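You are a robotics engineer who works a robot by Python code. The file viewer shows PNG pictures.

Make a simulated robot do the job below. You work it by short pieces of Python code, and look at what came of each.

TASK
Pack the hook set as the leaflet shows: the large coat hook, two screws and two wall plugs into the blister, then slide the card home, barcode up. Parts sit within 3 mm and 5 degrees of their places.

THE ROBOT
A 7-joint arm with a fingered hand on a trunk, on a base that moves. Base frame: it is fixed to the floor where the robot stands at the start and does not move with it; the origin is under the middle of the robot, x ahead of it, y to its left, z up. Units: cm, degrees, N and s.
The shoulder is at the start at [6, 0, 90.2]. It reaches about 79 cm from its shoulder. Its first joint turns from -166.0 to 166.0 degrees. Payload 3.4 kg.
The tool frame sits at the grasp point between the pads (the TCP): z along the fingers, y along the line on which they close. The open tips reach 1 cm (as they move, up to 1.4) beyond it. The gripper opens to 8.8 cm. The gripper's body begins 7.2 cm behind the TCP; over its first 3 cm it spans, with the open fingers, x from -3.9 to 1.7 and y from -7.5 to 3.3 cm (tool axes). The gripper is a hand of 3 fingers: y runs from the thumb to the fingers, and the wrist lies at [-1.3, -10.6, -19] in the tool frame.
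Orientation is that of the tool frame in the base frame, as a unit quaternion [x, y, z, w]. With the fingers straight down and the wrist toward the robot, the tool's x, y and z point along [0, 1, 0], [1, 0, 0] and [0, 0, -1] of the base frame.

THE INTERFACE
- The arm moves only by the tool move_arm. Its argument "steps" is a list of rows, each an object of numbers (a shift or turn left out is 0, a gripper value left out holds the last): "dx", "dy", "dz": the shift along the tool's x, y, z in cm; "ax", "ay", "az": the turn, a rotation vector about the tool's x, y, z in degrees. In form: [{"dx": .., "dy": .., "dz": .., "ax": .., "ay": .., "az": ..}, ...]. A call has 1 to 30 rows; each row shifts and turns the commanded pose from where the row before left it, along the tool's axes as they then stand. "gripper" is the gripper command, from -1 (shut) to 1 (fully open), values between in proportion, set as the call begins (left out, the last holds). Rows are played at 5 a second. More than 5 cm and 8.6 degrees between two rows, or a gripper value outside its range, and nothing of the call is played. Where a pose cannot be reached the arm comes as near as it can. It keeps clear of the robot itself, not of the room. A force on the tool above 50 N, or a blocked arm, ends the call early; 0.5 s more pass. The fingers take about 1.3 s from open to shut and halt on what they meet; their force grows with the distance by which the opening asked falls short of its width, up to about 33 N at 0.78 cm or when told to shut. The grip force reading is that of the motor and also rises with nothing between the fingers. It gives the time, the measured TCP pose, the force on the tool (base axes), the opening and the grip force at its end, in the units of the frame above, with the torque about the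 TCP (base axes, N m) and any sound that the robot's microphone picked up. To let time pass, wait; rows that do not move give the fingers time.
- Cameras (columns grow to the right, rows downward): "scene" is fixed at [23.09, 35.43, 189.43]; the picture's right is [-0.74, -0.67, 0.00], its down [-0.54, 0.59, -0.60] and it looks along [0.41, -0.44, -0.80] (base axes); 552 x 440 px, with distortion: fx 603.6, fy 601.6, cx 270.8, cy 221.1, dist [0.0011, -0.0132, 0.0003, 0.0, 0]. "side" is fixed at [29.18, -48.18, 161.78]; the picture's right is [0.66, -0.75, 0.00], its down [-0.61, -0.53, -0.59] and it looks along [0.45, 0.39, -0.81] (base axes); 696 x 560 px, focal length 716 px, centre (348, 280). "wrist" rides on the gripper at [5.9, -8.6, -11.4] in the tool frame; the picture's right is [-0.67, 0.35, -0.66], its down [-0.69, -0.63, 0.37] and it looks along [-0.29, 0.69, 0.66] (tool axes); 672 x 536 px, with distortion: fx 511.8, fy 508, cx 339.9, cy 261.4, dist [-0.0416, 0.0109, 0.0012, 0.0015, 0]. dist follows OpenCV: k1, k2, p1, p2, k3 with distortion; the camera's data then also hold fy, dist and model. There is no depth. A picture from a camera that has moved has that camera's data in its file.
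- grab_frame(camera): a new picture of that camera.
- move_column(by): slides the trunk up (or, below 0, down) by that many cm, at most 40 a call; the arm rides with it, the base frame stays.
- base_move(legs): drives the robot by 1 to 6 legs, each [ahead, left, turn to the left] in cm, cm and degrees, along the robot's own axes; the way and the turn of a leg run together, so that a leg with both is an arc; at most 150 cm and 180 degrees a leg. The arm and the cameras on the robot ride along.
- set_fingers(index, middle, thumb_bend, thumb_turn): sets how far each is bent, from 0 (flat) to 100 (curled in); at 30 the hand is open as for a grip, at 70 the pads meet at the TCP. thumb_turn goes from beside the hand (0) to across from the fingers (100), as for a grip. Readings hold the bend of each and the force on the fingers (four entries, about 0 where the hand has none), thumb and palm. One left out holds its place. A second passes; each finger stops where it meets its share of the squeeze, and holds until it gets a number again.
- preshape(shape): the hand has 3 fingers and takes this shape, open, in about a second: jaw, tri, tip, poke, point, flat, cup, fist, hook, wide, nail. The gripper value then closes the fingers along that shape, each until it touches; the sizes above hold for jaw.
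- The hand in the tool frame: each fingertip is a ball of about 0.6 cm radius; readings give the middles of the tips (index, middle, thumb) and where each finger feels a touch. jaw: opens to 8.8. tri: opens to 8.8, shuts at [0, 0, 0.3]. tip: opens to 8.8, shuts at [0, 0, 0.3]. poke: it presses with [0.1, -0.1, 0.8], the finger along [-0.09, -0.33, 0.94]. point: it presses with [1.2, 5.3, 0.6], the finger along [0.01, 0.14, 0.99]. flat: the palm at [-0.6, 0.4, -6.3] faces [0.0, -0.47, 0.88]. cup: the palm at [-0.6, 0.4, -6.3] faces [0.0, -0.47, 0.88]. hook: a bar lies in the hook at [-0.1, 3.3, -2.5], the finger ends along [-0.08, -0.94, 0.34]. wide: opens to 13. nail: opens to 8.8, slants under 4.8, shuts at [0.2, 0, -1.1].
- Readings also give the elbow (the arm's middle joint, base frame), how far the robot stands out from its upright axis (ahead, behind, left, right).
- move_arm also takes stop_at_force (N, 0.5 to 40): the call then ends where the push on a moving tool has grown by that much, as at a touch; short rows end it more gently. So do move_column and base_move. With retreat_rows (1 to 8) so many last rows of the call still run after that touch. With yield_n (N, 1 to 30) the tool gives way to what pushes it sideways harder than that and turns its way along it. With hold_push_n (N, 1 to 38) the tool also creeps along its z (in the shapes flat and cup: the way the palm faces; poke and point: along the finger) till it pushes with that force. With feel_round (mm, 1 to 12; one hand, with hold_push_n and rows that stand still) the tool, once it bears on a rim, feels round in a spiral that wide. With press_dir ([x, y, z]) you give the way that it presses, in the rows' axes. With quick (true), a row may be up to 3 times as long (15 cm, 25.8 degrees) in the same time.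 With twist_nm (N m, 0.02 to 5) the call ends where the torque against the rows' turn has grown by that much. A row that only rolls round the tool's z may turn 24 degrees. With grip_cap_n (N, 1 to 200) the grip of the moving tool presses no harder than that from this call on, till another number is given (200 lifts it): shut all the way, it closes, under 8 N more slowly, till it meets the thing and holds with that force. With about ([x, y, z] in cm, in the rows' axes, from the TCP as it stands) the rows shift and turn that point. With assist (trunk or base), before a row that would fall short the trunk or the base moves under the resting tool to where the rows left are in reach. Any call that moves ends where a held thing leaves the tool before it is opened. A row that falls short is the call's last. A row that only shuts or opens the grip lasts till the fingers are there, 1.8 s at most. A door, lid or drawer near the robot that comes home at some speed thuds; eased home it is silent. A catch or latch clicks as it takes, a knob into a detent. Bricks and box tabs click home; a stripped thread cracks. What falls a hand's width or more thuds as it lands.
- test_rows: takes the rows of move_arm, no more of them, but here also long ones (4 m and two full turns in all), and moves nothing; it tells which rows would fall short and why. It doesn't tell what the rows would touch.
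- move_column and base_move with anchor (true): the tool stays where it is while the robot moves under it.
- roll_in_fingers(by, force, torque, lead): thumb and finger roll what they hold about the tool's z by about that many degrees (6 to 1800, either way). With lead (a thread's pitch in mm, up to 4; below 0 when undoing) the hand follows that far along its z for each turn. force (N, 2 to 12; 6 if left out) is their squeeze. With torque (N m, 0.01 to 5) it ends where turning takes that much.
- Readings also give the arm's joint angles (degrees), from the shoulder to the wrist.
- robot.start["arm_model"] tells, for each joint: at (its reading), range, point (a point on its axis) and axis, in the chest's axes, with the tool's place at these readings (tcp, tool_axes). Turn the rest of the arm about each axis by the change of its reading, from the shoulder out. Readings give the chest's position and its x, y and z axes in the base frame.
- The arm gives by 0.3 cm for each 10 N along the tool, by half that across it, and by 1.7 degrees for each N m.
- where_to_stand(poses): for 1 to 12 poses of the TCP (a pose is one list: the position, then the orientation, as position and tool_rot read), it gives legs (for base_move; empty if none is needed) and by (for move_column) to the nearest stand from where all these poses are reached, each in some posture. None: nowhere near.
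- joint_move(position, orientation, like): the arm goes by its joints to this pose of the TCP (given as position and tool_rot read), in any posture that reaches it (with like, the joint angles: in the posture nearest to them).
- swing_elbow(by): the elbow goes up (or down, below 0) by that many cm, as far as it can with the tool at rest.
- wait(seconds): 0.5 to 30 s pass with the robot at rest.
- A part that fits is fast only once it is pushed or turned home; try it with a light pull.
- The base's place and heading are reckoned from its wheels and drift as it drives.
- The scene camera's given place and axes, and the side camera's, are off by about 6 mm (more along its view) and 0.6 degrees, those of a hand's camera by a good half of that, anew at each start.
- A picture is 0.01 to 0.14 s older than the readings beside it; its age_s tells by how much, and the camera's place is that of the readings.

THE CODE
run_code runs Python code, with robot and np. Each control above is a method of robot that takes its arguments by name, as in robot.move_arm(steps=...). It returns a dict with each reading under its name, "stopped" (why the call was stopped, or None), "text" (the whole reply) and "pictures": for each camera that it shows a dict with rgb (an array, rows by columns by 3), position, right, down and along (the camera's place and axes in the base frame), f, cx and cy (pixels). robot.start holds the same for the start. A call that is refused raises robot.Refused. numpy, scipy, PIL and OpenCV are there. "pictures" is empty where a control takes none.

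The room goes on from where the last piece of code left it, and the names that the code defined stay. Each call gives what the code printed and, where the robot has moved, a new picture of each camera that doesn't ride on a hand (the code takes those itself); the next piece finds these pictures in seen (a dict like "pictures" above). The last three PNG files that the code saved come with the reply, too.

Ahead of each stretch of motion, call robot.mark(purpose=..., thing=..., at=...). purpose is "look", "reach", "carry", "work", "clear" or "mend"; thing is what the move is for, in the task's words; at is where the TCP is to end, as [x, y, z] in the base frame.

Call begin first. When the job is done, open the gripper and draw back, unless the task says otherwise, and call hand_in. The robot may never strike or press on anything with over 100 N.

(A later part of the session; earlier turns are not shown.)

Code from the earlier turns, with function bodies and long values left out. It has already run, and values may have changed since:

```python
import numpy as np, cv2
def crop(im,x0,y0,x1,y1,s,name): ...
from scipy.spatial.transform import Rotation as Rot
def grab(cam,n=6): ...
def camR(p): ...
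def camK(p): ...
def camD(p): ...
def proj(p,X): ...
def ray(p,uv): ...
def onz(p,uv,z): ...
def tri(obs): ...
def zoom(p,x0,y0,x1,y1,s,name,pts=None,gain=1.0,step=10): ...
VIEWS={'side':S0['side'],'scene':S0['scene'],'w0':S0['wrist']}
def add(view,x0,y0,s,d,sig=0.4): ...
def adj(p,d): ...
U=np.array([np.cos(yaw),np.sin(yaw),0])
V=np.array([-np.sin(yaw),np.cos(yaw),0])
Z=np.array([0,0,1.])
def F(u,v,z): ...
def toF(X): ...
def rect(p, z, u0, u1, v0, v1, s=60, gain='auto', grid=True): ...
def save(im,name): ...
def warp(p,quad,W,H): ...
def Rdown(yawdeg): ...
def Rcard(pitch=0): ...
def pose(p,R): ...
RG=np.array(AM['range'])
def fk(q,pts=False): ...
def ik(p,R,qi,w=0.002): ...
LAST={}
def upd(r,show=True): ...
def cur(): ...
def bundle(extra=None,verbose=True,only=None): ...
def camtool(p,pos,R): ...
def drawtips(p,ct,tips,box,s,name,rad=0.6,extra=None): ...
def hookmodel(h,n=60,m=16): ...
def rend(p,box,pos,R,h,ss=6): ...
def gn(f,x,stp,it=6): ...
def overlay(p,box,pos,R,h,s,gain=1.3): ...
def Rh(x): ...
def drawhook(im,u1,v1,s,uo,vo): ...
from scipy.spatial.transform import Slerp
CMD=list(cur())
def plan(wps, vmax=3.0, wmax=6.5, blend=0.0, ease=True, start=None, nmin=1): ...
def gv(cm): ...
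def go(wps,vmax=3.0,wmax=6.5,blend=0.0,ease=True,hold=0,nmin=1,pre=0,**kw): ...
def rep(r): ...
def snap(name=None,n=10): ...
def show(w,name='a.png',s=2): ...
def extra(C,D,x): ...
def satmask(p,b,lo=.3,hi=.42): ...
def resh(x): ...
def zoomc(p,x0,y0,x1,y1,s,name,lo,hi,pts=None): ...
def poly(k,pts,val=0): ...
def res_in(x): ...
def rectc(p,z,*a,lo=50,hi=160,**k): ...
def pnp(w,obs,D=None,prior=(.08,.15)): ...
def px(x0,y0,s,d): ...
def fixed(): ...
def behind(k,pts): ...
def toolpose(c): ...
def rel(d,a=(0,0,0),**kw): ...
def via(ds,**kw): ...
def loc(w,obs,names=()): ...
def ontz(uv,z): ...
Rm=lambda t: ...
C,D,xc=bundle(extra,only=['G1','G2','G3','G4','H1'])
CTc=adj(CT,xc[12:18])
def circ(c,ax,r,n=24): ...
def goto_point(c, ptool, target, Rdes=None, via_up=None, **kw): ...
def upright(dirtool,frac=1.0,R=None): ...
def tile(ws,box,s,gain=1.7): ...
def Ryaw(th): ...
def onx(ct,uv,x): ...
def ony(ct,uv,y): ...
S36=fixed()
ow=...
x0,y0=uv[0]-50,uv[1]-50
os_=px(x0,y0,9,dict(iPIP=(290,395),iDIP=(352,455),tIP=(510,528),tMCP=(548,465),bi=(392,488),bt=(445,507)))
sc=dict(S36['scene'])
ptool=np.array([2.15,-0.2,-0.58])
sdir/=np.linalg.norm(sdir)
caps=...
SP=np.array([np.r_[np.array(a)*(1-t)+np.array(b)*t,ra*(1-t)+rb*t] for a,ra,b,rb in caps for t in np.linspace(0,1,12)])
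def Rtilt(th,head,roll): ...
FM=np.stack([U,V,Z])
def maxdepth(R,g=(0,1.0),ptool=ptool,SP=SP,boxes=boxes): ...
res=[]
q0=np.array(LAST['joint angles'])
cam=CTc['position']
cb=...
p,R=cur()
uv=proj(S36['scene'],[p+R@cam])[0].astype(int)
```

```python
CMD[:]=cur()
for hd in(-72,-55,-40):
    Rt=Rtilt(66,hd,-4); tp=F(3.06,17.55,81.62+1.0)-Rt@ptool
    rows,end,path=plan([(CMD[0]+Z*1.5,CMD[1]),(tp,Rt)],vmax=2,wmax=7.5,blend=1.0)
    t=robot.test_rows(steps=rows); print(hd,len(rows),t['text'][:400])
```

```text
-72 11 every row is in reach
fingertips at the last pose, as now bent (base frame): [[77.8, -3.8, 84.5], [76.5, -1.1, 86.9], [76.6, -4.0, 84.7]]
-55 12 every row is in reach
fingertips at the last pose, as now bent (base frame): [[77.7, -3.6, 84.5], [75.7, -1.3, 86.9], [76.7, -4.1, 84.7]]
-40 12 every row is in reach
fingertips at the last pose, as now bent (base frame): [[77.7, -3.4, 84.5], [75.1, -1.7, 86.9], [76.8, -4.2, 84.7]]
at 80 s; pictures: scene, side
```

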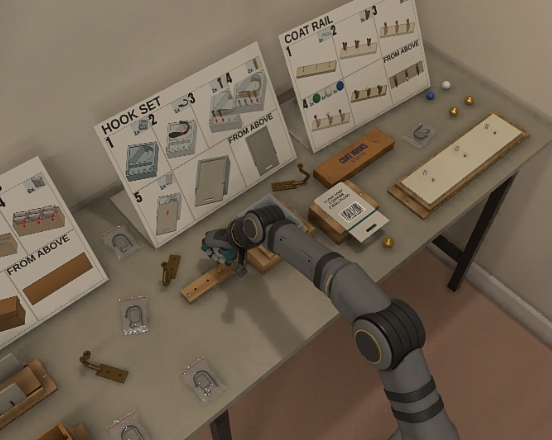

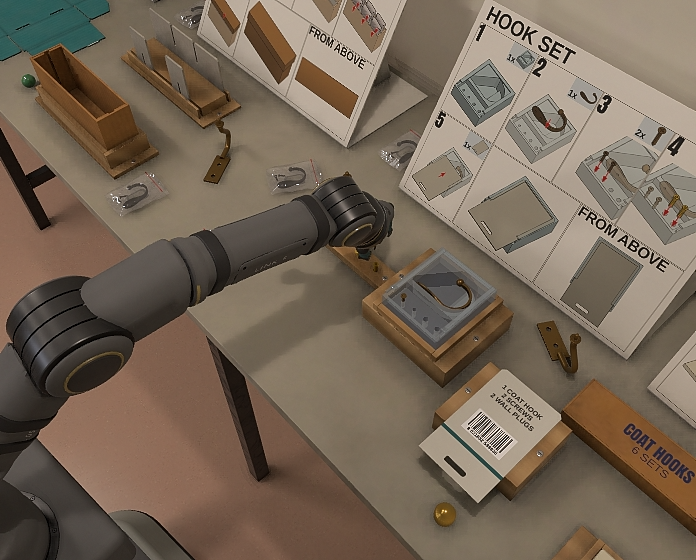

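```python
am=robot.start['arm_model']; print(am if not isinstance(am,dict) else {k:(v if k!='joints' else v[:2]) for k,v in am.items()})
```

```text
{'at': [-0.34, -12.28, -17.28, 97.46, 8.1, 59.0, -19.69], 'range': [[-164.0, 164.0], [-84.0, 118.0], [-147.0, 147.0], [2.0, 147.0], [-164.0, 164.0], [-115.0, 115.0], [-172.0, 172.0]], 'point': [[6.04, -0.03, -15.32], [6.05, -0.04, 0.03], [4.4, -0.05, 7.67], [3.73, -1.08, 26.17], [12.92, -4.08, 30.31], [33.08, -10.19, 31.87], [37.29, -10.18, 26.28]], 'axis': [[-0.0006, 0.0004, -1.0], [-0.0059, 1.0, 0.0004], [-0.2121, -0.0016, 0.9772], [0.2846, 0.9565, 0.0634], [0.9545, -0.2889, 0.0738], [0.2692, 0.9414, 0.203], [0.6014, 0.0003, -0.7989]], 'slides': [False, False, False, False, False, False, False], 'tcp': [43.66, -8.91, 12.89], 'tool_axes': [[0.0001, 1.0, 0.0004], [1.0, -0.0001, -0.0005], [-0.0005, 0.0004, -1.0]]}
at 80 s; pictures: none, as the robot has not moved
```

```python
q0=np.array(am['at'])
def chest():
    return np.array(LAST['chest position']),np.array(LAST['chest axes']).T
def ikw(p,R,qi):
    cp,cR=chest(); return ik(cR.T@(p-cp),cR.T@R,qi)
qc=np.array(LAST['joint angles']); cp,cR=chest(); a,b=fk(qc); print(cp+cR@a,cur()[0])
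for hd in(-72,-55,-40):
    Rt=Rtilt(66,hd,-4); tp=F(3.06,17.55,81.62+1.0)-Rt@ptool
    sl=Slerp([0,1],Rot.from_matrix([CMD[1],Rt])); q=qc.copy()
    for t in np.linspace(0.2,1,5):
        q,e=ikw(CMD[0]*(1-t)+tp*t,sl(t).as_matrix(),q)
        P_=fk(q,True)[2]@cR.T+cp
        print(hd,round(t,1),q.round(0),round(e,2),'elbow',toF(P_[3]).round(0),'w',toF(P_[5]).round(0))
```

```text
[78.05667468 -8.64453403 83.00890795] [78.14 -8.59 82.86]
-72 0.2 [ 12.  37.   6.  71.  -2.  33. -24.] 0.0 elbow [-37.  14. 109.] w [ -6.  13. 102.]
-72 0.4 [ -2.  35.  -7.  77. -16.  28. -13.] 0.0 elbow [-38.  18. 110.] w [ -8.  18. 101.]
-72 0.6 [-19.  36. -24.  81. -30.  24.   1.] 0.0 elbow [-38.  22. 109.] w [ -9.  22. 100.]
-72 0.8 [-35.  42. -40.  84. -42.  23.  15.] 0.0 elbow [-39.  27. 108.] w [-10.  26.  97.]
-72 1.0 [-47.  51. -53.  86. -51.  24.  26.] 0.0 elbow [-40.  31. 105.] w [-11.  29.  94.]
-55 0.2 [ 15.  37.   9.  73.  -0.  31. -30.] 0.0 elbow [-37.  13. 109.] w [ -7.  13. 102.]
-55 0.4 [  4.  33.  -1.  81. -11.  22. -24.] 0.0 elbow [-38.  16. 110.] w [ -8.  17. 101.]
-55 0.6 [-16.  32. -21.  88. -22.  13. -15.] 0.0 elbow [-39.  20. 111.] w [-10.  20.  99.]
-55 0.8 [-40.  40. -48.  94. -23.   3. -10.] 0.0 elbow [-41.  27. 109.] w [-12.  23.  97.]
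-55 1.0 [-55.  54. -67.  98. -17.  -5.  -9.] 0.0 elbow [-42.  33. 104.] w [-14.  25.  94.]
-40 0.2 [ 18.  37.  13.  74.   2.  29. -35.] 0.0 elbow [-37.  12. 109.] w [ -7.  12. 102.]
-40 0.4 [ 12.  32.   8.  84.  -6.  18. -36.] 0.0 elbow [-39.  14. 111.] w [ -9.  15. 100.]
-40 0.6 [ -1.  29.  -6.  92. -13.   6. -36.] 0.0 elbow [-40.  17. 111.] w [-11.  17.  99.]
-40 0.8 [-20.  30. -26.  98.  -9.  -6. -43.] 0.0 elbow [-41.  21. 111.] w [-13.  19.  96.]
-40 1.0 [-31.  32. -37. 104.  -4. -19. -55.] 0.0 elbow [-41.  24. 111.] w [-15.  20.  94.]
at 80 s; pictures: none, as the robot has not moved
```

```python
Rt=Rtilt(65,-68,-3)
CMD[:]=cur(); p,R=CMD[0].copy(),CMD[1].copy()
P0=p+R@ptool; P1=F(3.06,17.55,81.62+0.95)
robot.mark(purpose='mend',thing='second screw',at=[float(x) for x in (F(3.06,17.55,80.95)-Rt@ptool).round(2)])
sl=Slerp([0,1],Rot.from_matrix([R,Rt])); wps=[]
for t in np.linspace(0.125,1,8):
    Rk=sl(t).as_matrix(); wps.append((P0*(1-t)+P1*t+Z*0.45*np.sin(np.pi*t)-Rk@ptool,Rk))
r=go(wps,vmax=2,wmax=7.0)
W37=snap('W37',8); S37=fixed(); show(W37,'a.png',2); zoom(W37,200,230,380,380,6,'b.png',gain=1.5)
```

```text
stopped None t 83.3 pos [77.56 -5.03 84.19] F [ 3.68 16.54 84.19] err [-0.16  0.23 -0.07] [-0.   -0.46  0.13]
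{'wrist_force': [0.9, -0.1, -0.1], 'torque': [0.01, -0.01, 0.0], 'finger_gap': 0.04, 'grasp_force': 4.7, 'shape': 'nail', 'bend': [76.0, 100.0, 52.0, 100.0], 'finger forces': [3.0, 0.0, 0.0, 0.1, 3.1, 0.0], 'fingertips': [[0.39, 0.45, -1.12], [-0.75, -0.18, -4.73], [0.2, -0.73, -1.18]], 'touch': [[0.16, -0.09, -0.69], None, [0.09, -0.24, -0.66]], 'joint angles': [-50.8, 51.8, -57.9, 90.4, -52.9, 15.5, 30.1], 'elbow': [34.83, 15.03, 104.93], "joints allow a turn about the tool's z of": [100.0, -80.0], 'chest position': [12.76, 0.06, 90.27]}
at 83 s; pictures: scene, side, a.png, b.png
```

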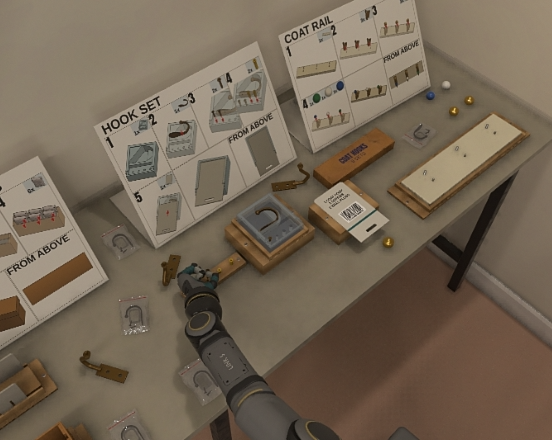

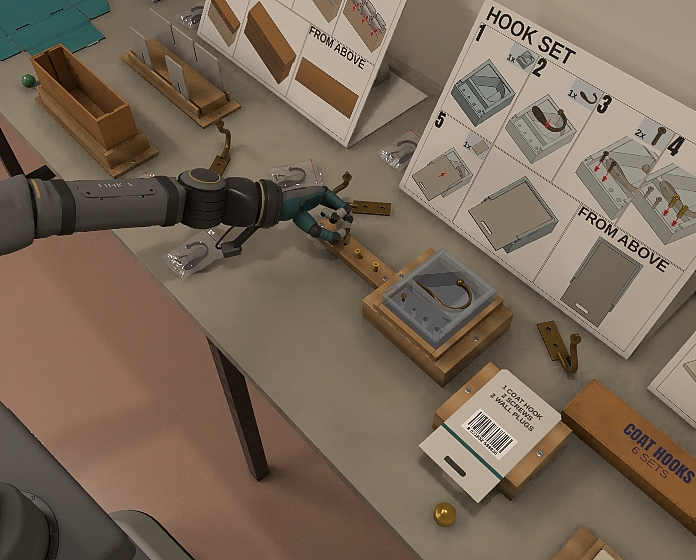

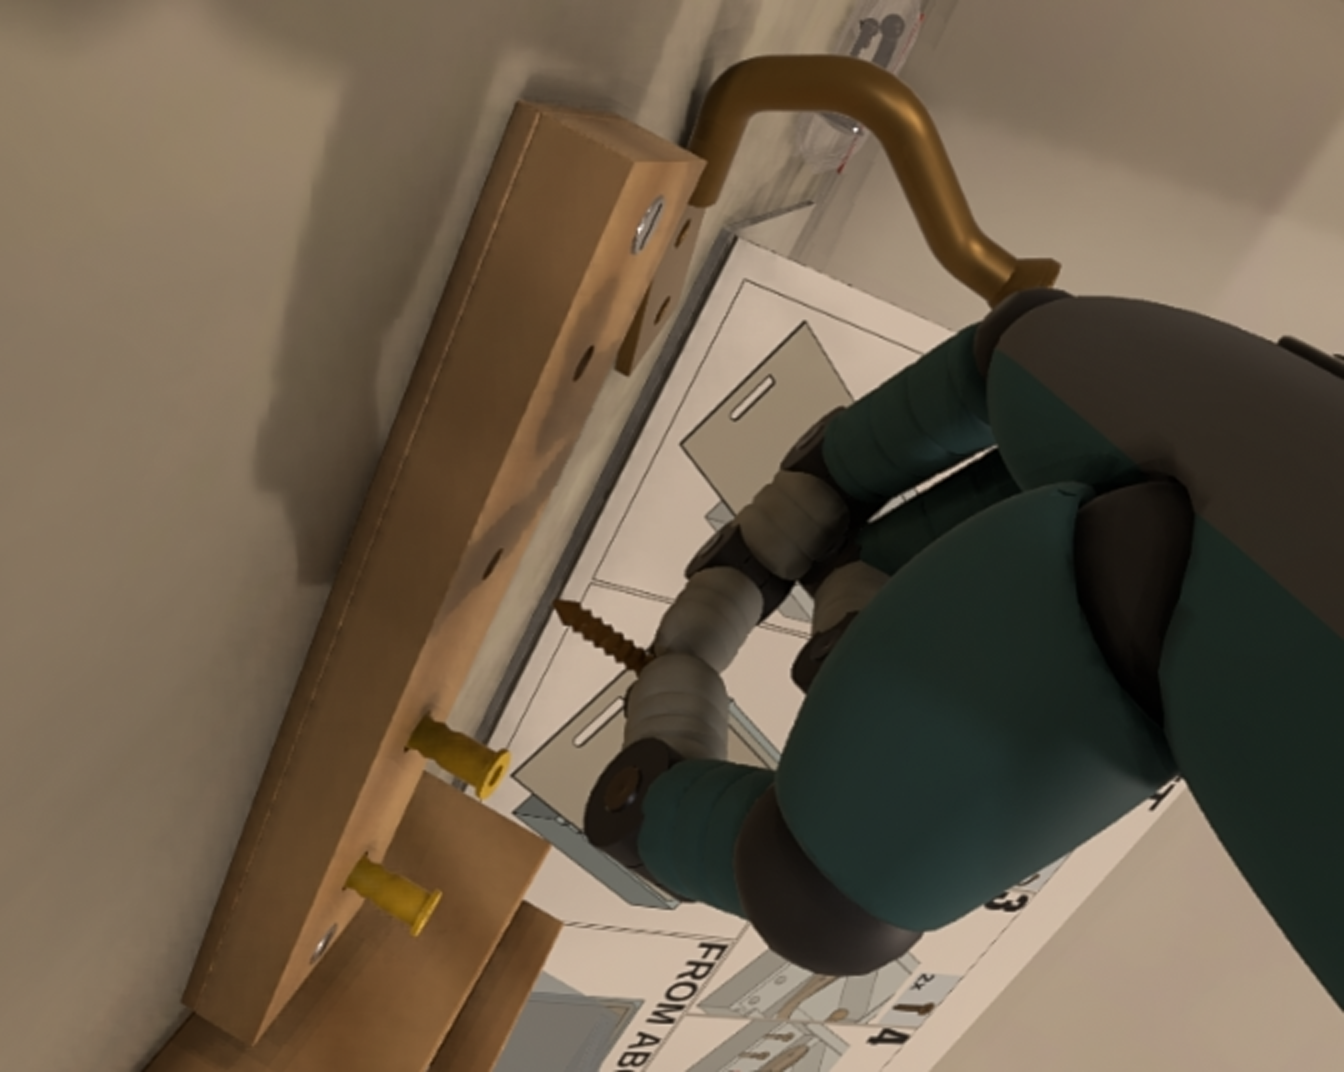

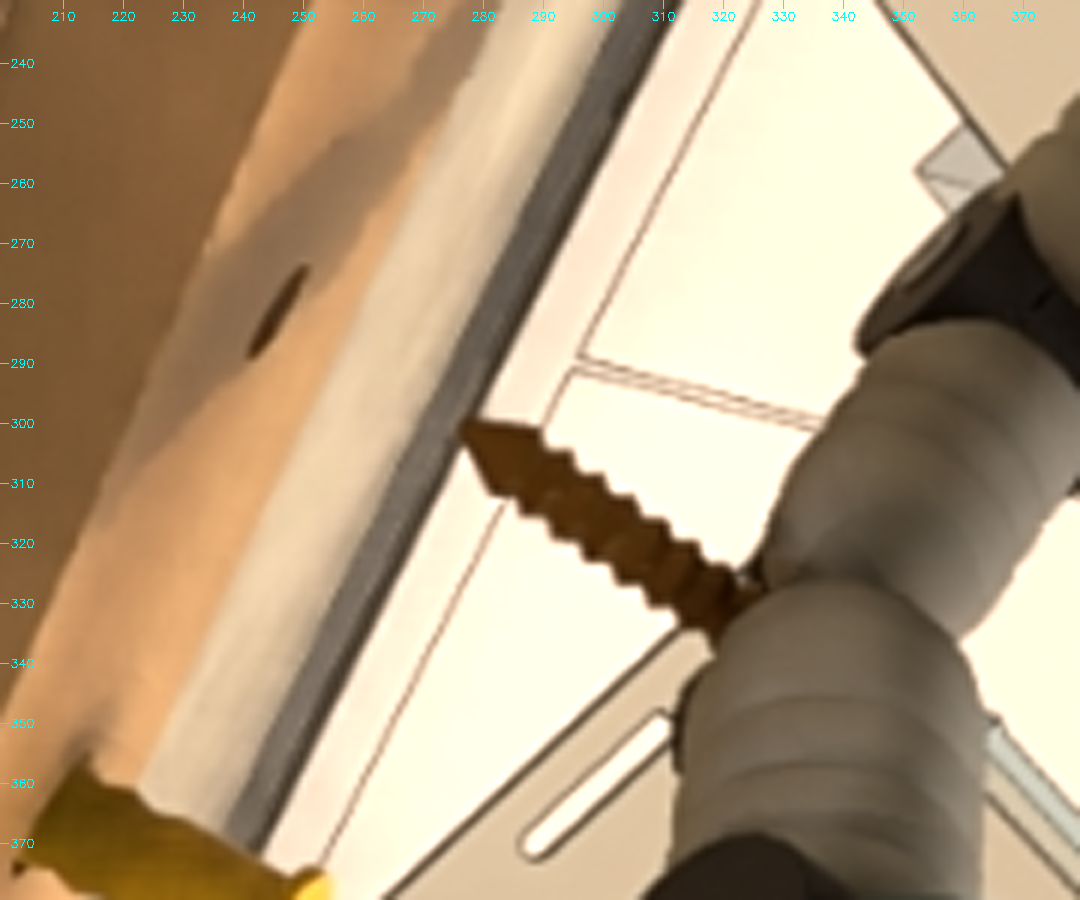

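```python
obs=px(0,0,2,dict(hA=(649,225),hfl=(706,161),hnl=(633,163),q1=(583,363),q2=(492,565),p2=(428,913),hB=(324,944),hnr=(256,1044)))
c37=loc(W37,obs,['q2'])
pv,Rv=c37['tool']
uvp=px(200,230,6,dict(a=(461,428)))['a']
d=ray(c37,uvp); cand=[c37['position']+d*s for s in np.arange(13.4,15.01,0.4)]
for X in cand: print(toF(X).round(2),(Rv.T@(X-pv)).round(2))
for k in S37:
    uv=proj(S37[k],[D['q2']+Z])[0].astype(int)
    zoom(S37[k],uv[0]-20,uv[1]-20,uv[0]+20,uv[1]+20,22,k+'.png',gain=1.7,pts=proj(S37[k],cand+[D['q2'],D['p2'],D['p1']]),step=5)
    print(k,uv-20)
print('p1 now',toF(tri([(c37,px(0,0,2,dict(a=(497,774)))['a']),(S37['side'],proj(S37['side'],[D['p1']])[0])])[0]).round(2))
```

```text
pnp [ 0.2  -0.07 -0.07  0.03  0.12 -0.12] [-0.2  0.  -0.3 -0.   0.1 -0.1  0.5  0.3  0.8 -0.1  0.4 -0.1 -0.7 -2.9
 -0.3  2.2]
vision tool [ 3.66 16.48 84.41] [-10.24 -64.6  -20.99] read [ 3.68 16.54 84.19]
   q2 [ 3.05 -0.03  0.08]
[ 2.42 17.89 82.69] [ 2.33 -0.55 -0.86]
[ 2.76 17.68 82.64] [ 2.23 -0.31 -0.56]
[ 3.1  17.47 82.59] [ 2.13 -0.07 -0.25]
[ 3.44 17.26 82.54] [2.03 0.17 0.05]
[ 3.77 17.06 82.5 ] [1.93 0.41 0.36]
side [324 219]
scene [186 257]
p1 now [ 3.08 14.37 82.95]
at 83 s; pictures: side.png, scene.png
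```

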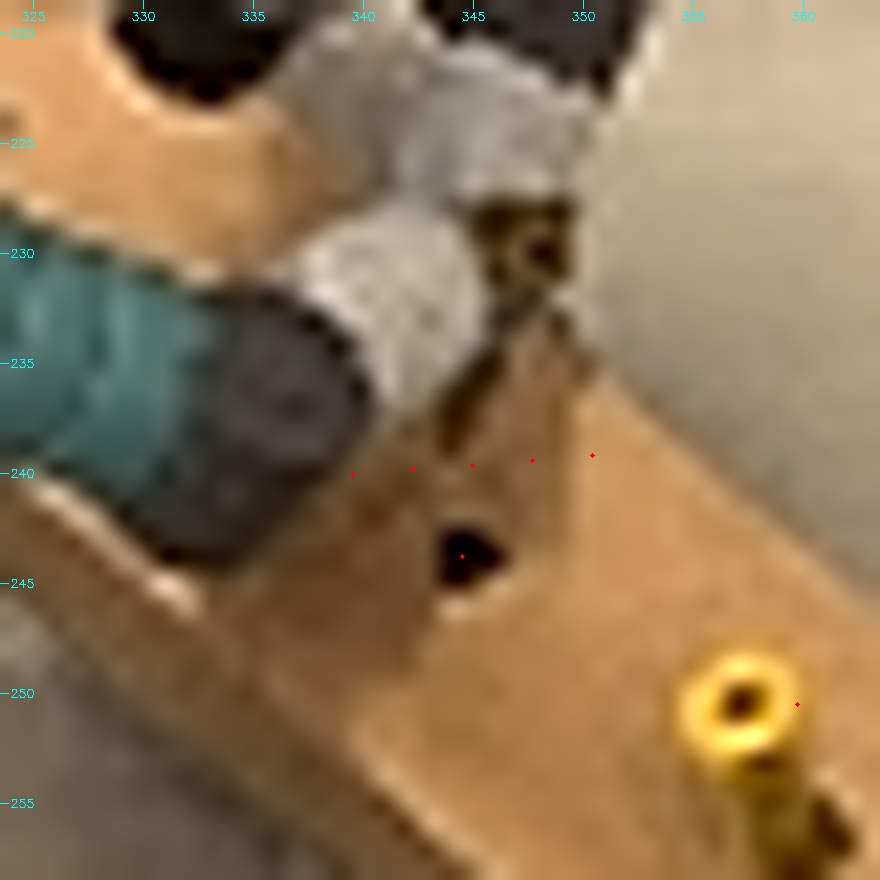

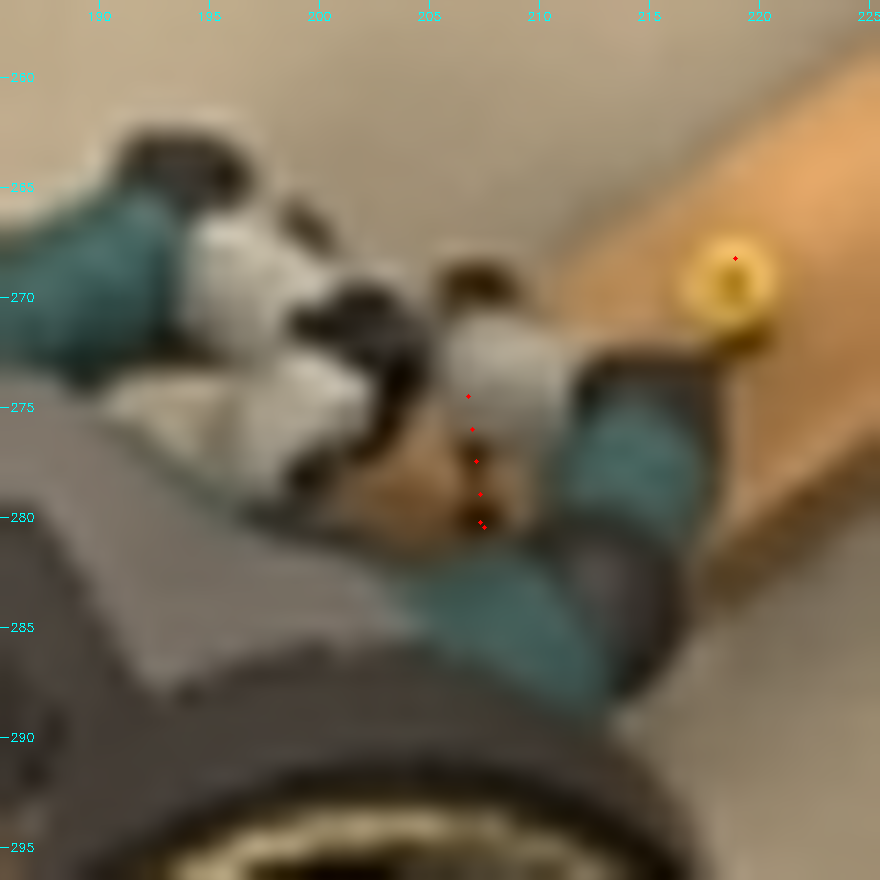

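```python
ptool=np.array([2.19,-0.21,-0.44])
h=U*np.cos(np.radians(-68))+V*np.sin(np.radians(-68))
Rt=Rtilt(69,-68,-3)
r=goto_point(c37,ptool,D['q2']+h*0.07+Z*0.12,Rt,vmax=0.45,wmax=2,nmin=3)
W38=snap('W38',6); S38=fixed(); zoom(W38,200,230,380,380,6,'b.png',gain=1.5); show(W38,'a.png',2)
k='side'; uv=proj(S38[k],[D['q2']+Z])[0].astype(int)
zoom(S38[k],uv[0]-20,uv[1]-20,uv[0]+20,uv[1]+20,22,k+'.png',gain=1.7,pts=proj(S38[k],[D['q2']]),step=5)
```

```text
shift [0.69 0.19 0.38] turn [ 0.2 -4.  -0.4]
stopped None t 84.5 pos [77.87 -5.08 83.56] F [ 4.   16.52 83.56] err [ 0.15 -0.04  0.17] [ 0.09  0.31 -0.27]
{'wrist_force': [-0.8, 0.2, 0.2], 'torque': [0.0, -0.04, 0.02], 'finger_gap': 0.04, 'grasp_force': 5.3, 'shape': 'nail', 'bend': [76.0, 100.0, 52.0, 100.0], 'finger forces': [3.0, 0.0, 0.0, 0.1, 3.2, 0.1], 'fingertips': [[0.39, 0.45, -1.12], [-0.75, -0.18, -4.73], [0.2, -0.73, -1.18]], 'touch': [[0.15, -0.02, -0.75], None, [0.29, -0.24, -0.72]], 'joint angles': [-52.8, 57.2, -61.0, 90.0, -54.0, 15.2, 33.6], 'elbow': [35.03, 16.43, 102.79], "joints allow a turn about the tool's z of": [100.0, -80.0], 'chest position': [12.76, 0.06, 90.27]}
at 85 s; pictures: scene, side, b.png, a.png, side.png
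```

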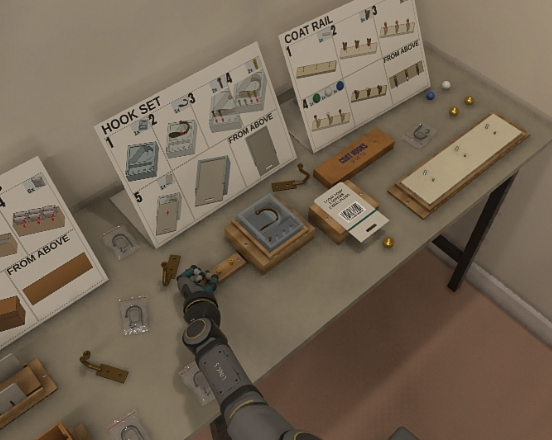

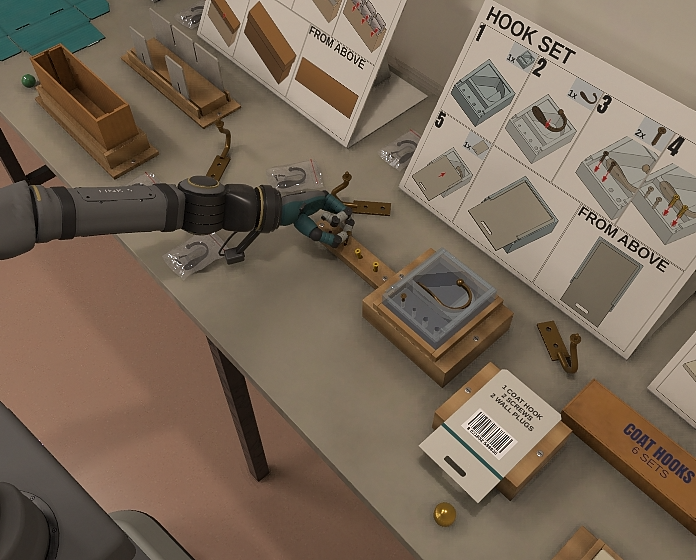

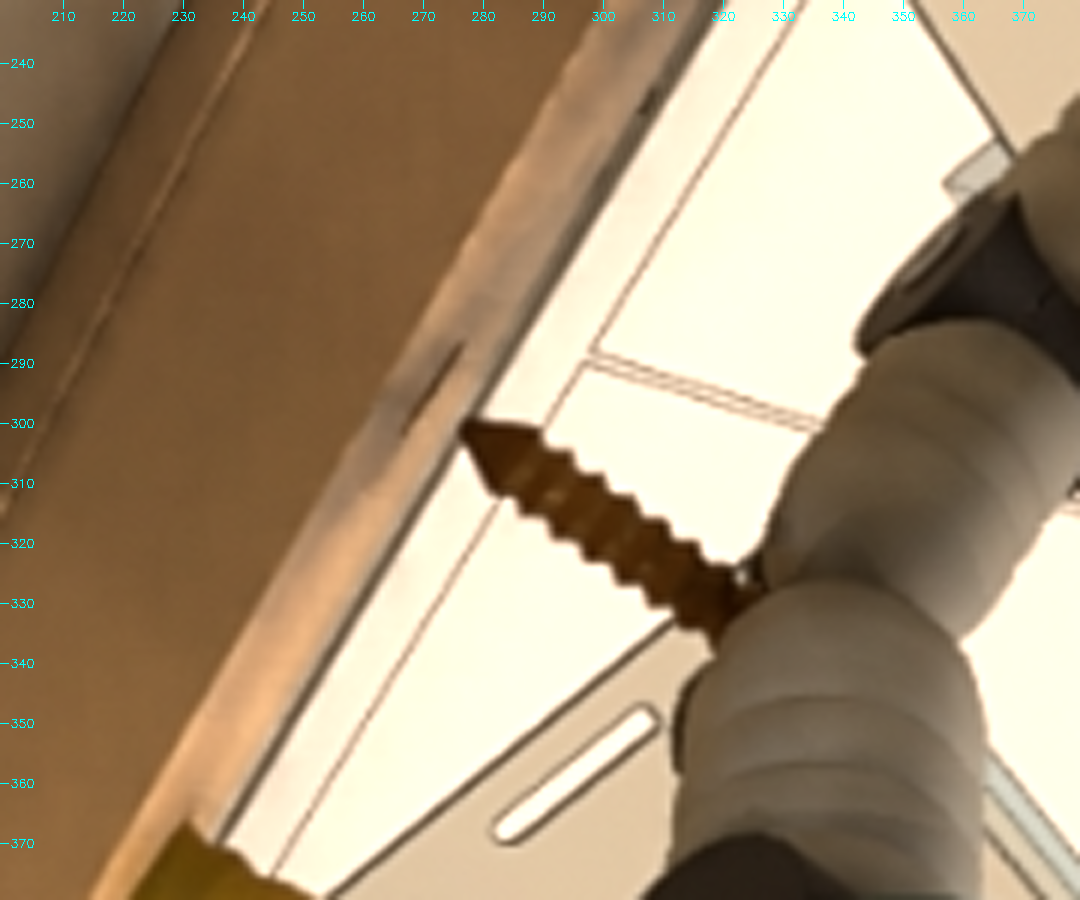

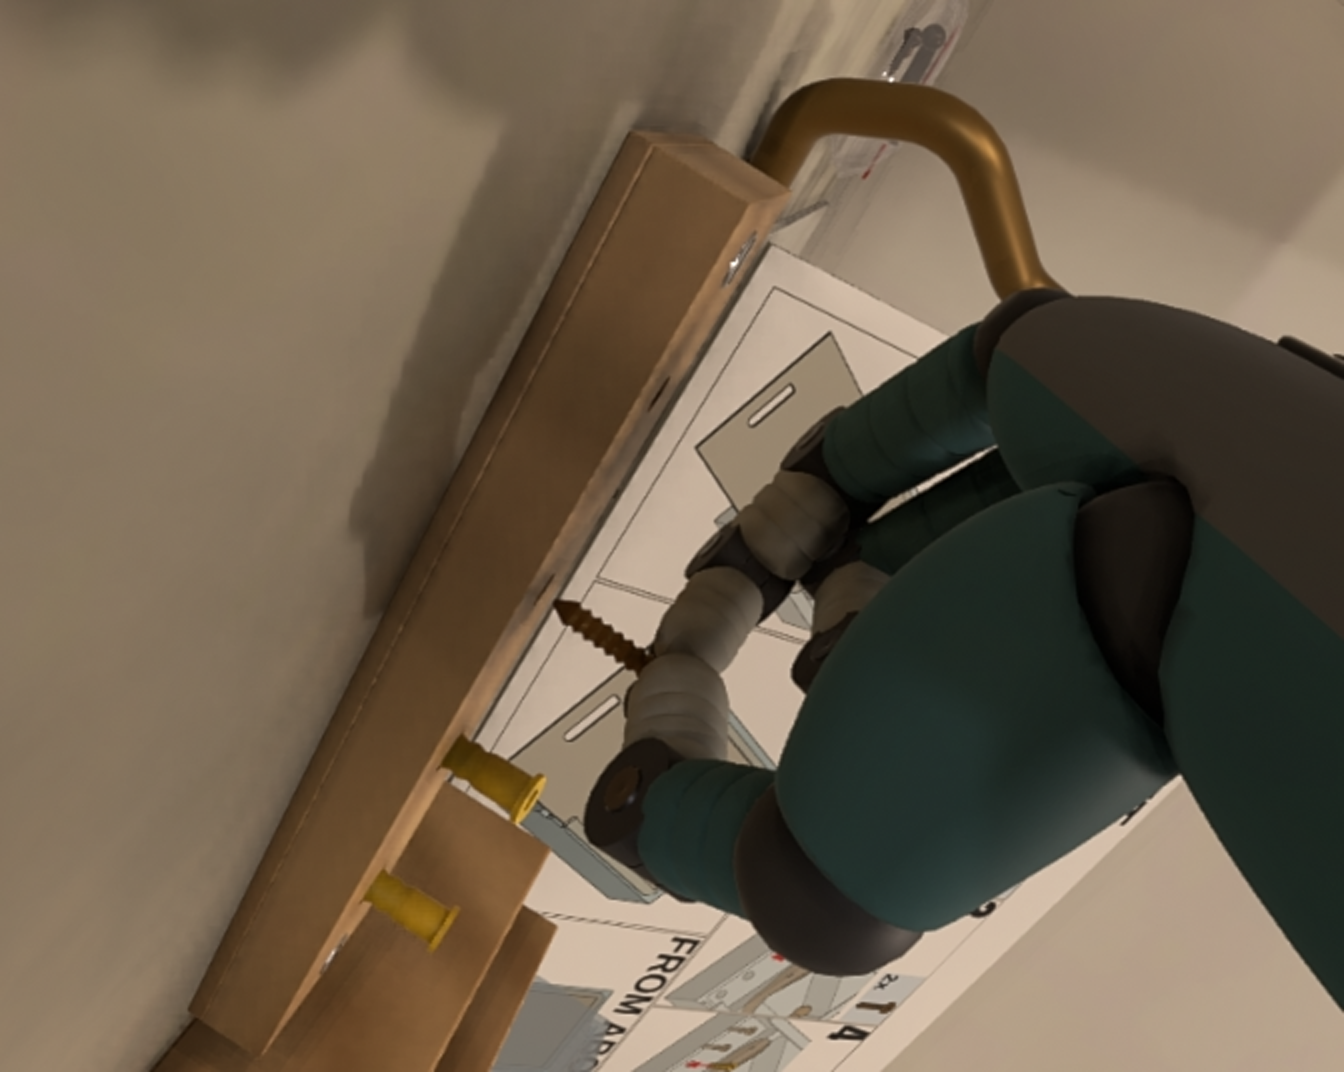

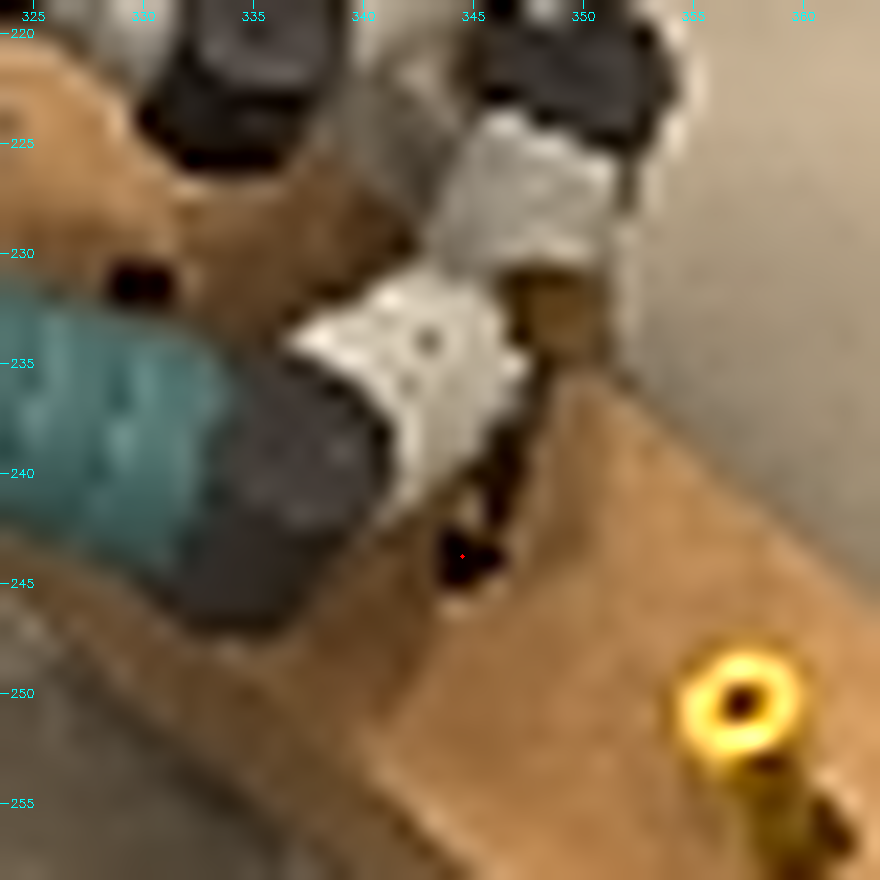

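```python
sdir=np.array([2.44,-0.11,0.21]); sdir/=np.linalg.norm(sdir)
p,R=CMD[0].copy(),CMD[1].copy()
corr=0.06*(0.5*U+0.86*V)
print('axis',(FM@R@sdir).round(2))
r=go([(p+corr+R@sdir*0.25,R),(p+corr+R@sdir*0.85,R)],vmax=0.22,ease=False,stop_at_force=2.5)
W39=snap('W39',6); S39=fixed(); zoom(W39,220,230,400,380,6,'b.png',gain=1.5)
k='side'; uv=proj(S39[k],[D['q2']+Z])[0].astype(int)
zoom(S39[k],uv[0]-20,uv[1]-20,uv[0]+20,uv[1]+20,22,k+'.png',gain=1.7,pts=proj(S39[k],[D['q2']]),step=5)
```

```text
axis [-0.19  0.22 -0.96]
stopped None t 85.7 pos [77.6  -4.82 82.7 ] F [ 3.7  16.75 82.7 ] err [-0.01 -0.03  0.12] [ 0.09  0.31 -0.27]
{'wrist_force': [0.3, -0.4, 0.3], 'torque': [0.04, 0.02, 0.0], 'finger_gap': 0.04, 'grasp_force': 4.9, 'shape': 'nail', 'bend': [76.0, 100.0, 52.0, 100.0], 'finger forces': [3.2, 0.0, 0.0, 0.0, 3.2, 0.0], 'fingertips': [[0.39, 0.45, -1.12], [-0.75, -0.18, -4.73], [0.2, -0.73, -1.18]], 'touch': [[0.28, 0.0, -0.73], None, [0.15, -0.29, -0.69]], 'joint angles': [-53.5, 58.7, -61.5, 90.4, -53.8, 14.8, 35.0], 'elbow': [35.09, 16.51, 102.28], "joints allow a turn about the tool's z of": [100.0, -80.0], 'chest position': [12.77, 0.06, 90.27]}
at 86 s; pictures: scene, side, b.png, side.png
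```

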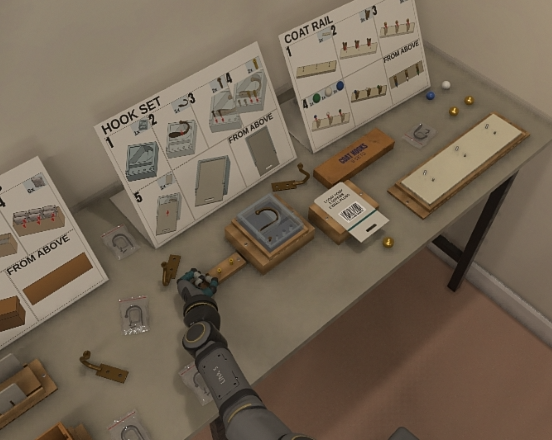

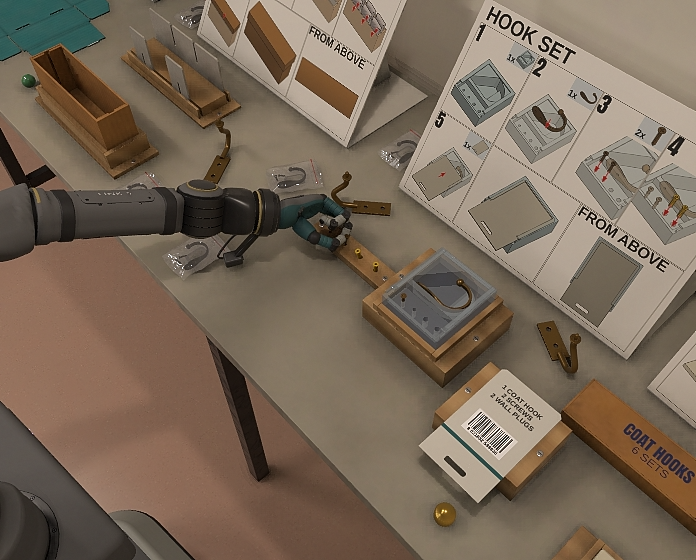

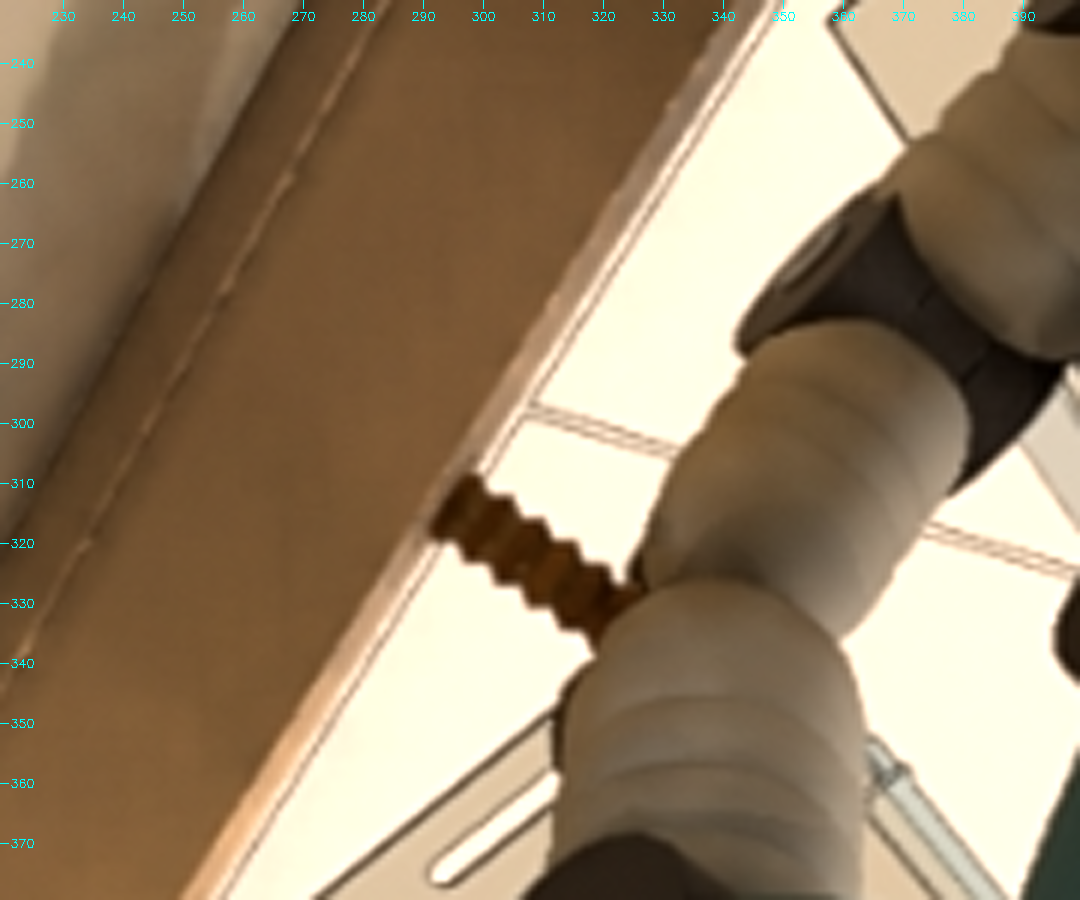

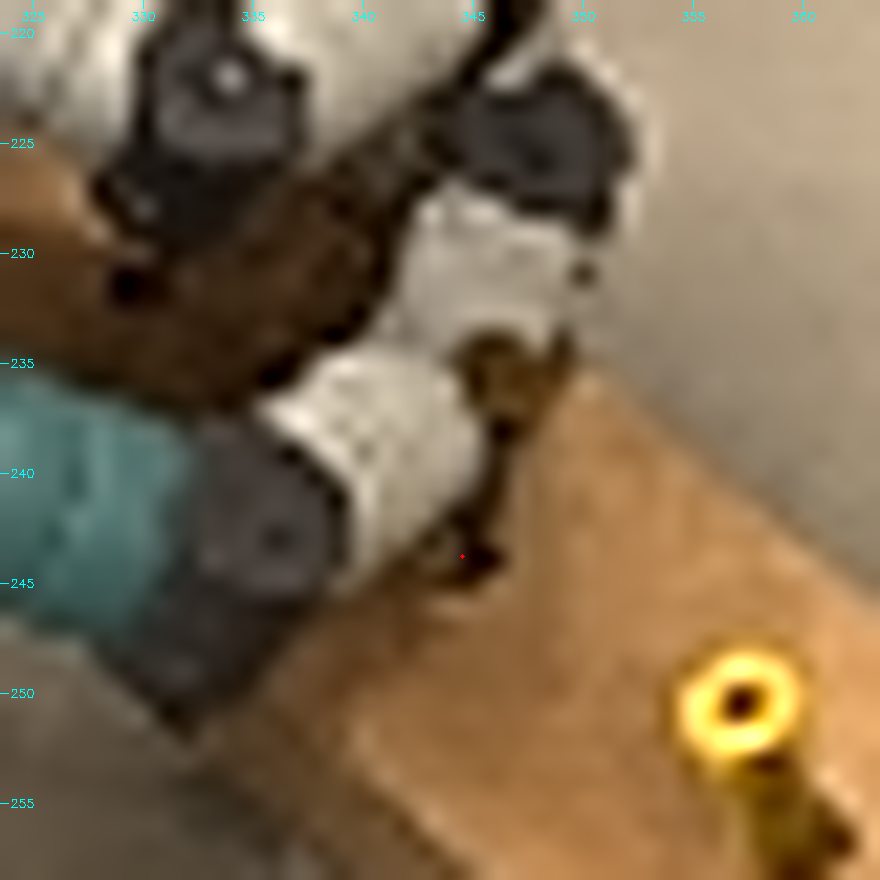

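```python
r=upd(robot.move_arm(steps=[{'dx':0}]*2,gripper=gv(1.4)),show=False); rep(r)
W40=snap('W40',6); S40=fixed(); zoom(W40,220,230,400,380,6,'b.png',gain=1.5)
k='side'; uv=proj(S40[k],[D['q2']+Z])[0].astype(int)
zoom(S40[k],uv[0]-20,uv[1]-20,uv[0]+20,uv[1]+20,22,k+'.png',gain=1.7,pts=proj(S40[k],[D['q2'],D['q2']+Z*1.3]),step=5)
```

```text
stopped None t 87.1 pos [77.58 -4.81 82.71] F [ 3.68 16.76 82.71] err [-0.03 -0.02  0.13] [ 0.09  0.31 -0.27]
{'wrist_force': [-0.5, -0.8, 0.0], 'mean force': [0.09, -0.14, -0.25], 'torque': [-0.01, 0.01, -0.01], 'finger_gap': 1.39, 'grasp_force': 0.0, 'shape': 'nail', 'bend': [73.0, 93.0, 50.0, 100.0], 'finger forces': [0.0, 0.0, 0.1, 0.0, 0.0, 0.0], 'fingertips': [[0.36, 1.32, -1.11], [-0.7, -0.4, -4.03], [0.18, -1.38, -1.2]], 'joint angles': [-53.5, 58.7, -61.5, 90.4, -53.8, 14.8, 35.0], 'elbow': [35.09, 16.67, 102.45], "joints allow a turn about the tool's z of": [100.0, -80.0], 'chest position': [12.76, 0.06, 90.27]}
at 87 s; pictures: scene, side, b.png, side.png
```

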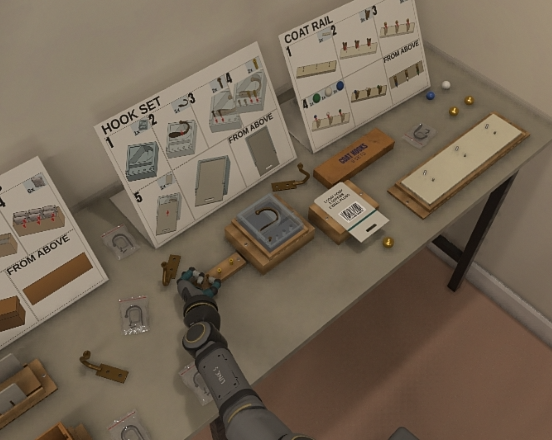

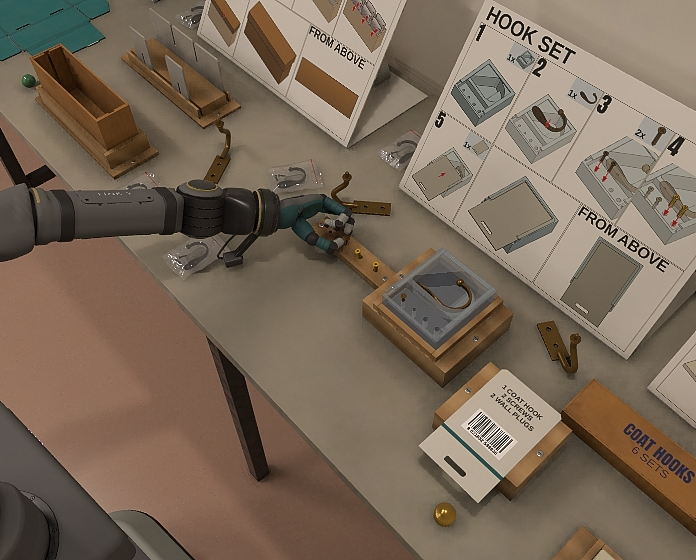

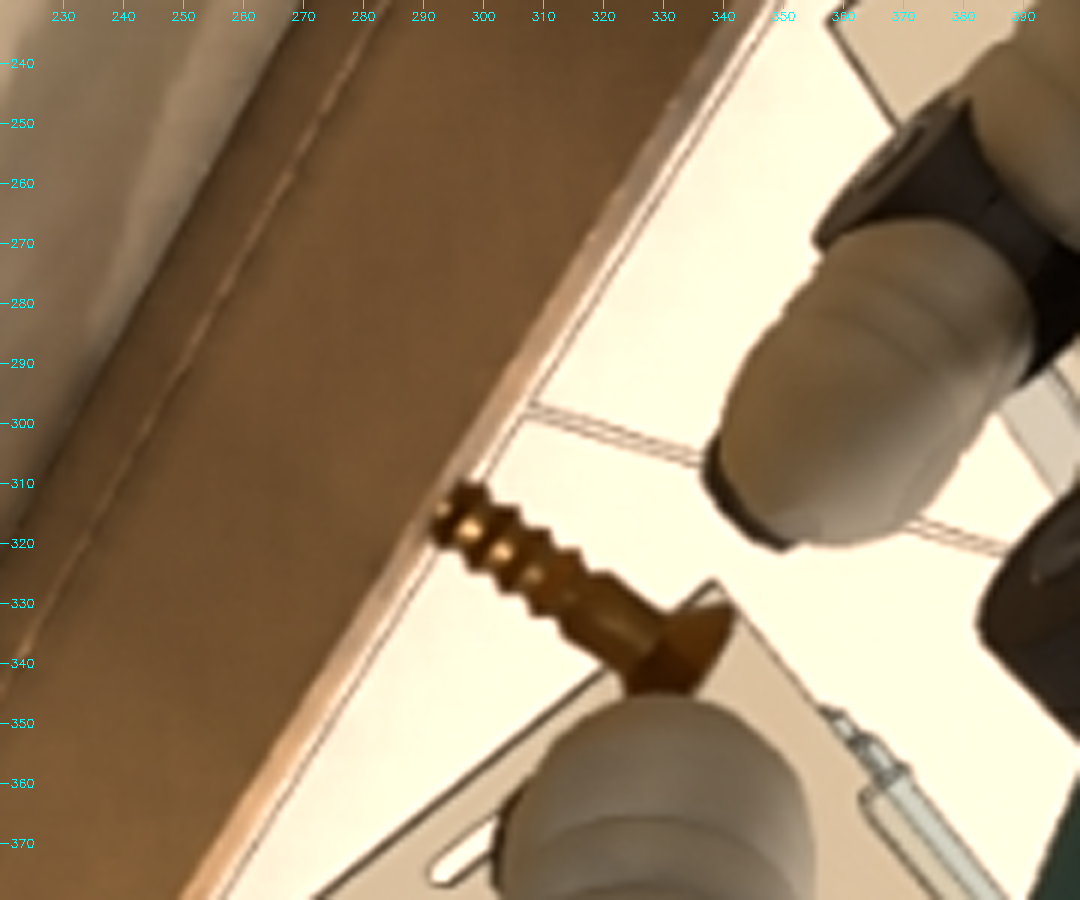

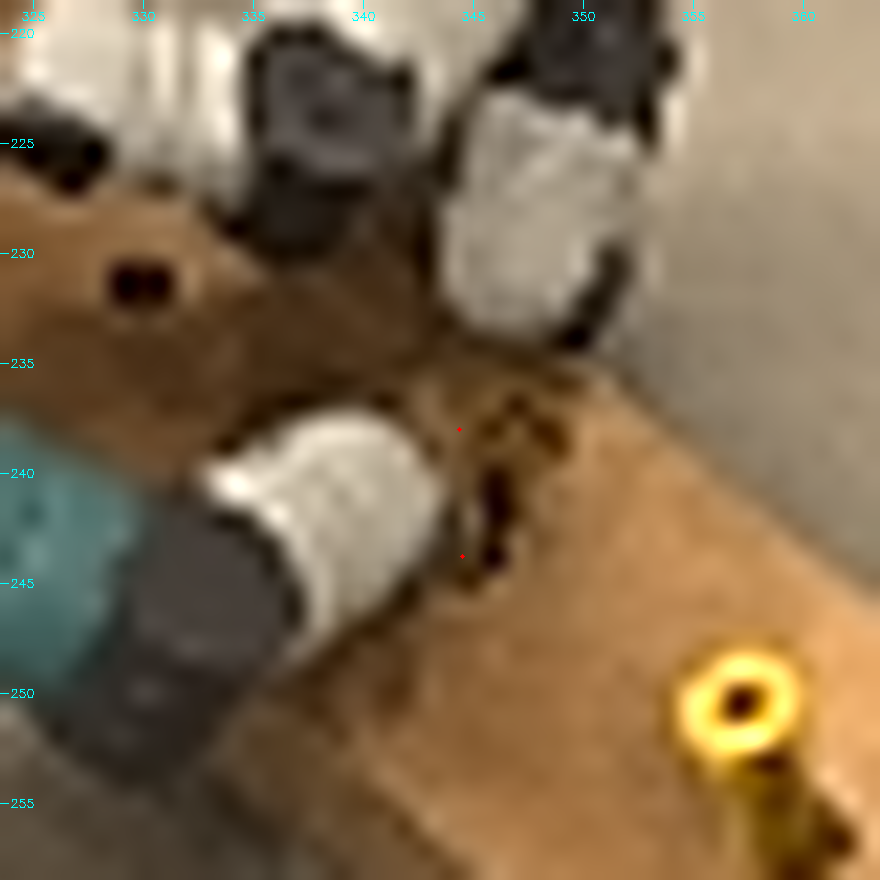

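```python
show(W40,'a.png',2)
for k in VIEWS: print(k,np.round(VIEWS[k].get('tips',[[0]*3]*3),2).tolist() if VIEWS[k].get('tips') is not None else None)
```

```text
side None
scene None
w0 None
w1 None
w2 [[0.48, 2.17, 0.3], [-0.87, 2.06, 0.24], [-0.01, -2.2, 0.15]]
w3 [[0.52, 0.32, 0.35], [-0.91, 0.48, 0.3], [0.01, -0.63, 0.19]]
w4 [[0.74, 0.4, 0.28], [-1.1, 0.59, 0.43], [-0.13, -0.59, 0.21]]
w5 [[0.59, 0.54, 0.39], [-0.94, 0.45, 0.25], [0.11, -0.63, 0.22]]
w6 [[0.4, 0.45, 0.36], [-0.94, 0.45, 0.25], [0.11, -0.63, 0.22]]
w8 [[0.48, 1.27, 0.37], [-0.83, 1.29, 0.43], [0.0, -1.38, 0.29]]
w7 [[0.51, 0.53, 0.47], [-0.9, 0.64, 0.32], [0.11, -0.63, 0.22]]
w9 [[-0.01, 1.45, 0.28], [-0.71, -0.31, -3.95], [-0.04, -1.54, 0.09]]
w18 [[0.04, 1.67, 0.46], [-0.65, -0.28, -3.99], [0.03, -1.57, 0.35]]
w22 [[0.13, 0.34, 0.29], [-0.66, -0.17, -4.63], [0.1, -0.73, 0.23]]
W33 [[0.16, 1.22, -1.1], [-0.78, -0.26, -4.0], [0.2, -1.36, -1.11]]
W34 [[0.29, 1.26, -1.1], [-0.78, -0.26, -4.0], [0.2, -1.36, -1.11]]
W35 [[0.43, 0.46, -1.07], [-0.67, -0.31, -4.19], [0.19, -0.62, -1.32]]
W36 [[0.27, 0.56, -1.12], [-0.67, -0.27, -4.79], [0.2, -0.73, -1.18]]
W36b [[0.27, 0.56, -1.12], [-0.67, -0.27, -4.79], [0.2, -0.73, -1.18]]
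W37 [[0.39, 0.45, -1.12], [-0.75, -0.18, -4.73], [0.2, -0.73, -1.18]]
W38 [[0.39, 0.45, -1.12], [-0.75, -0.18, -4.73], [0.2, -0.73, -1.18]]
W39 [[0.39, 0.45, -1.12], [-0.75, -0.18, -4.73], [0.2, -0.73, -1.18]]
W40 [[0.36, 1.32, -1.11], [-0.7, -0.4, -4.03], [0.18, -1.38, -1.2]]
at 87 s; pictures: a.png
```

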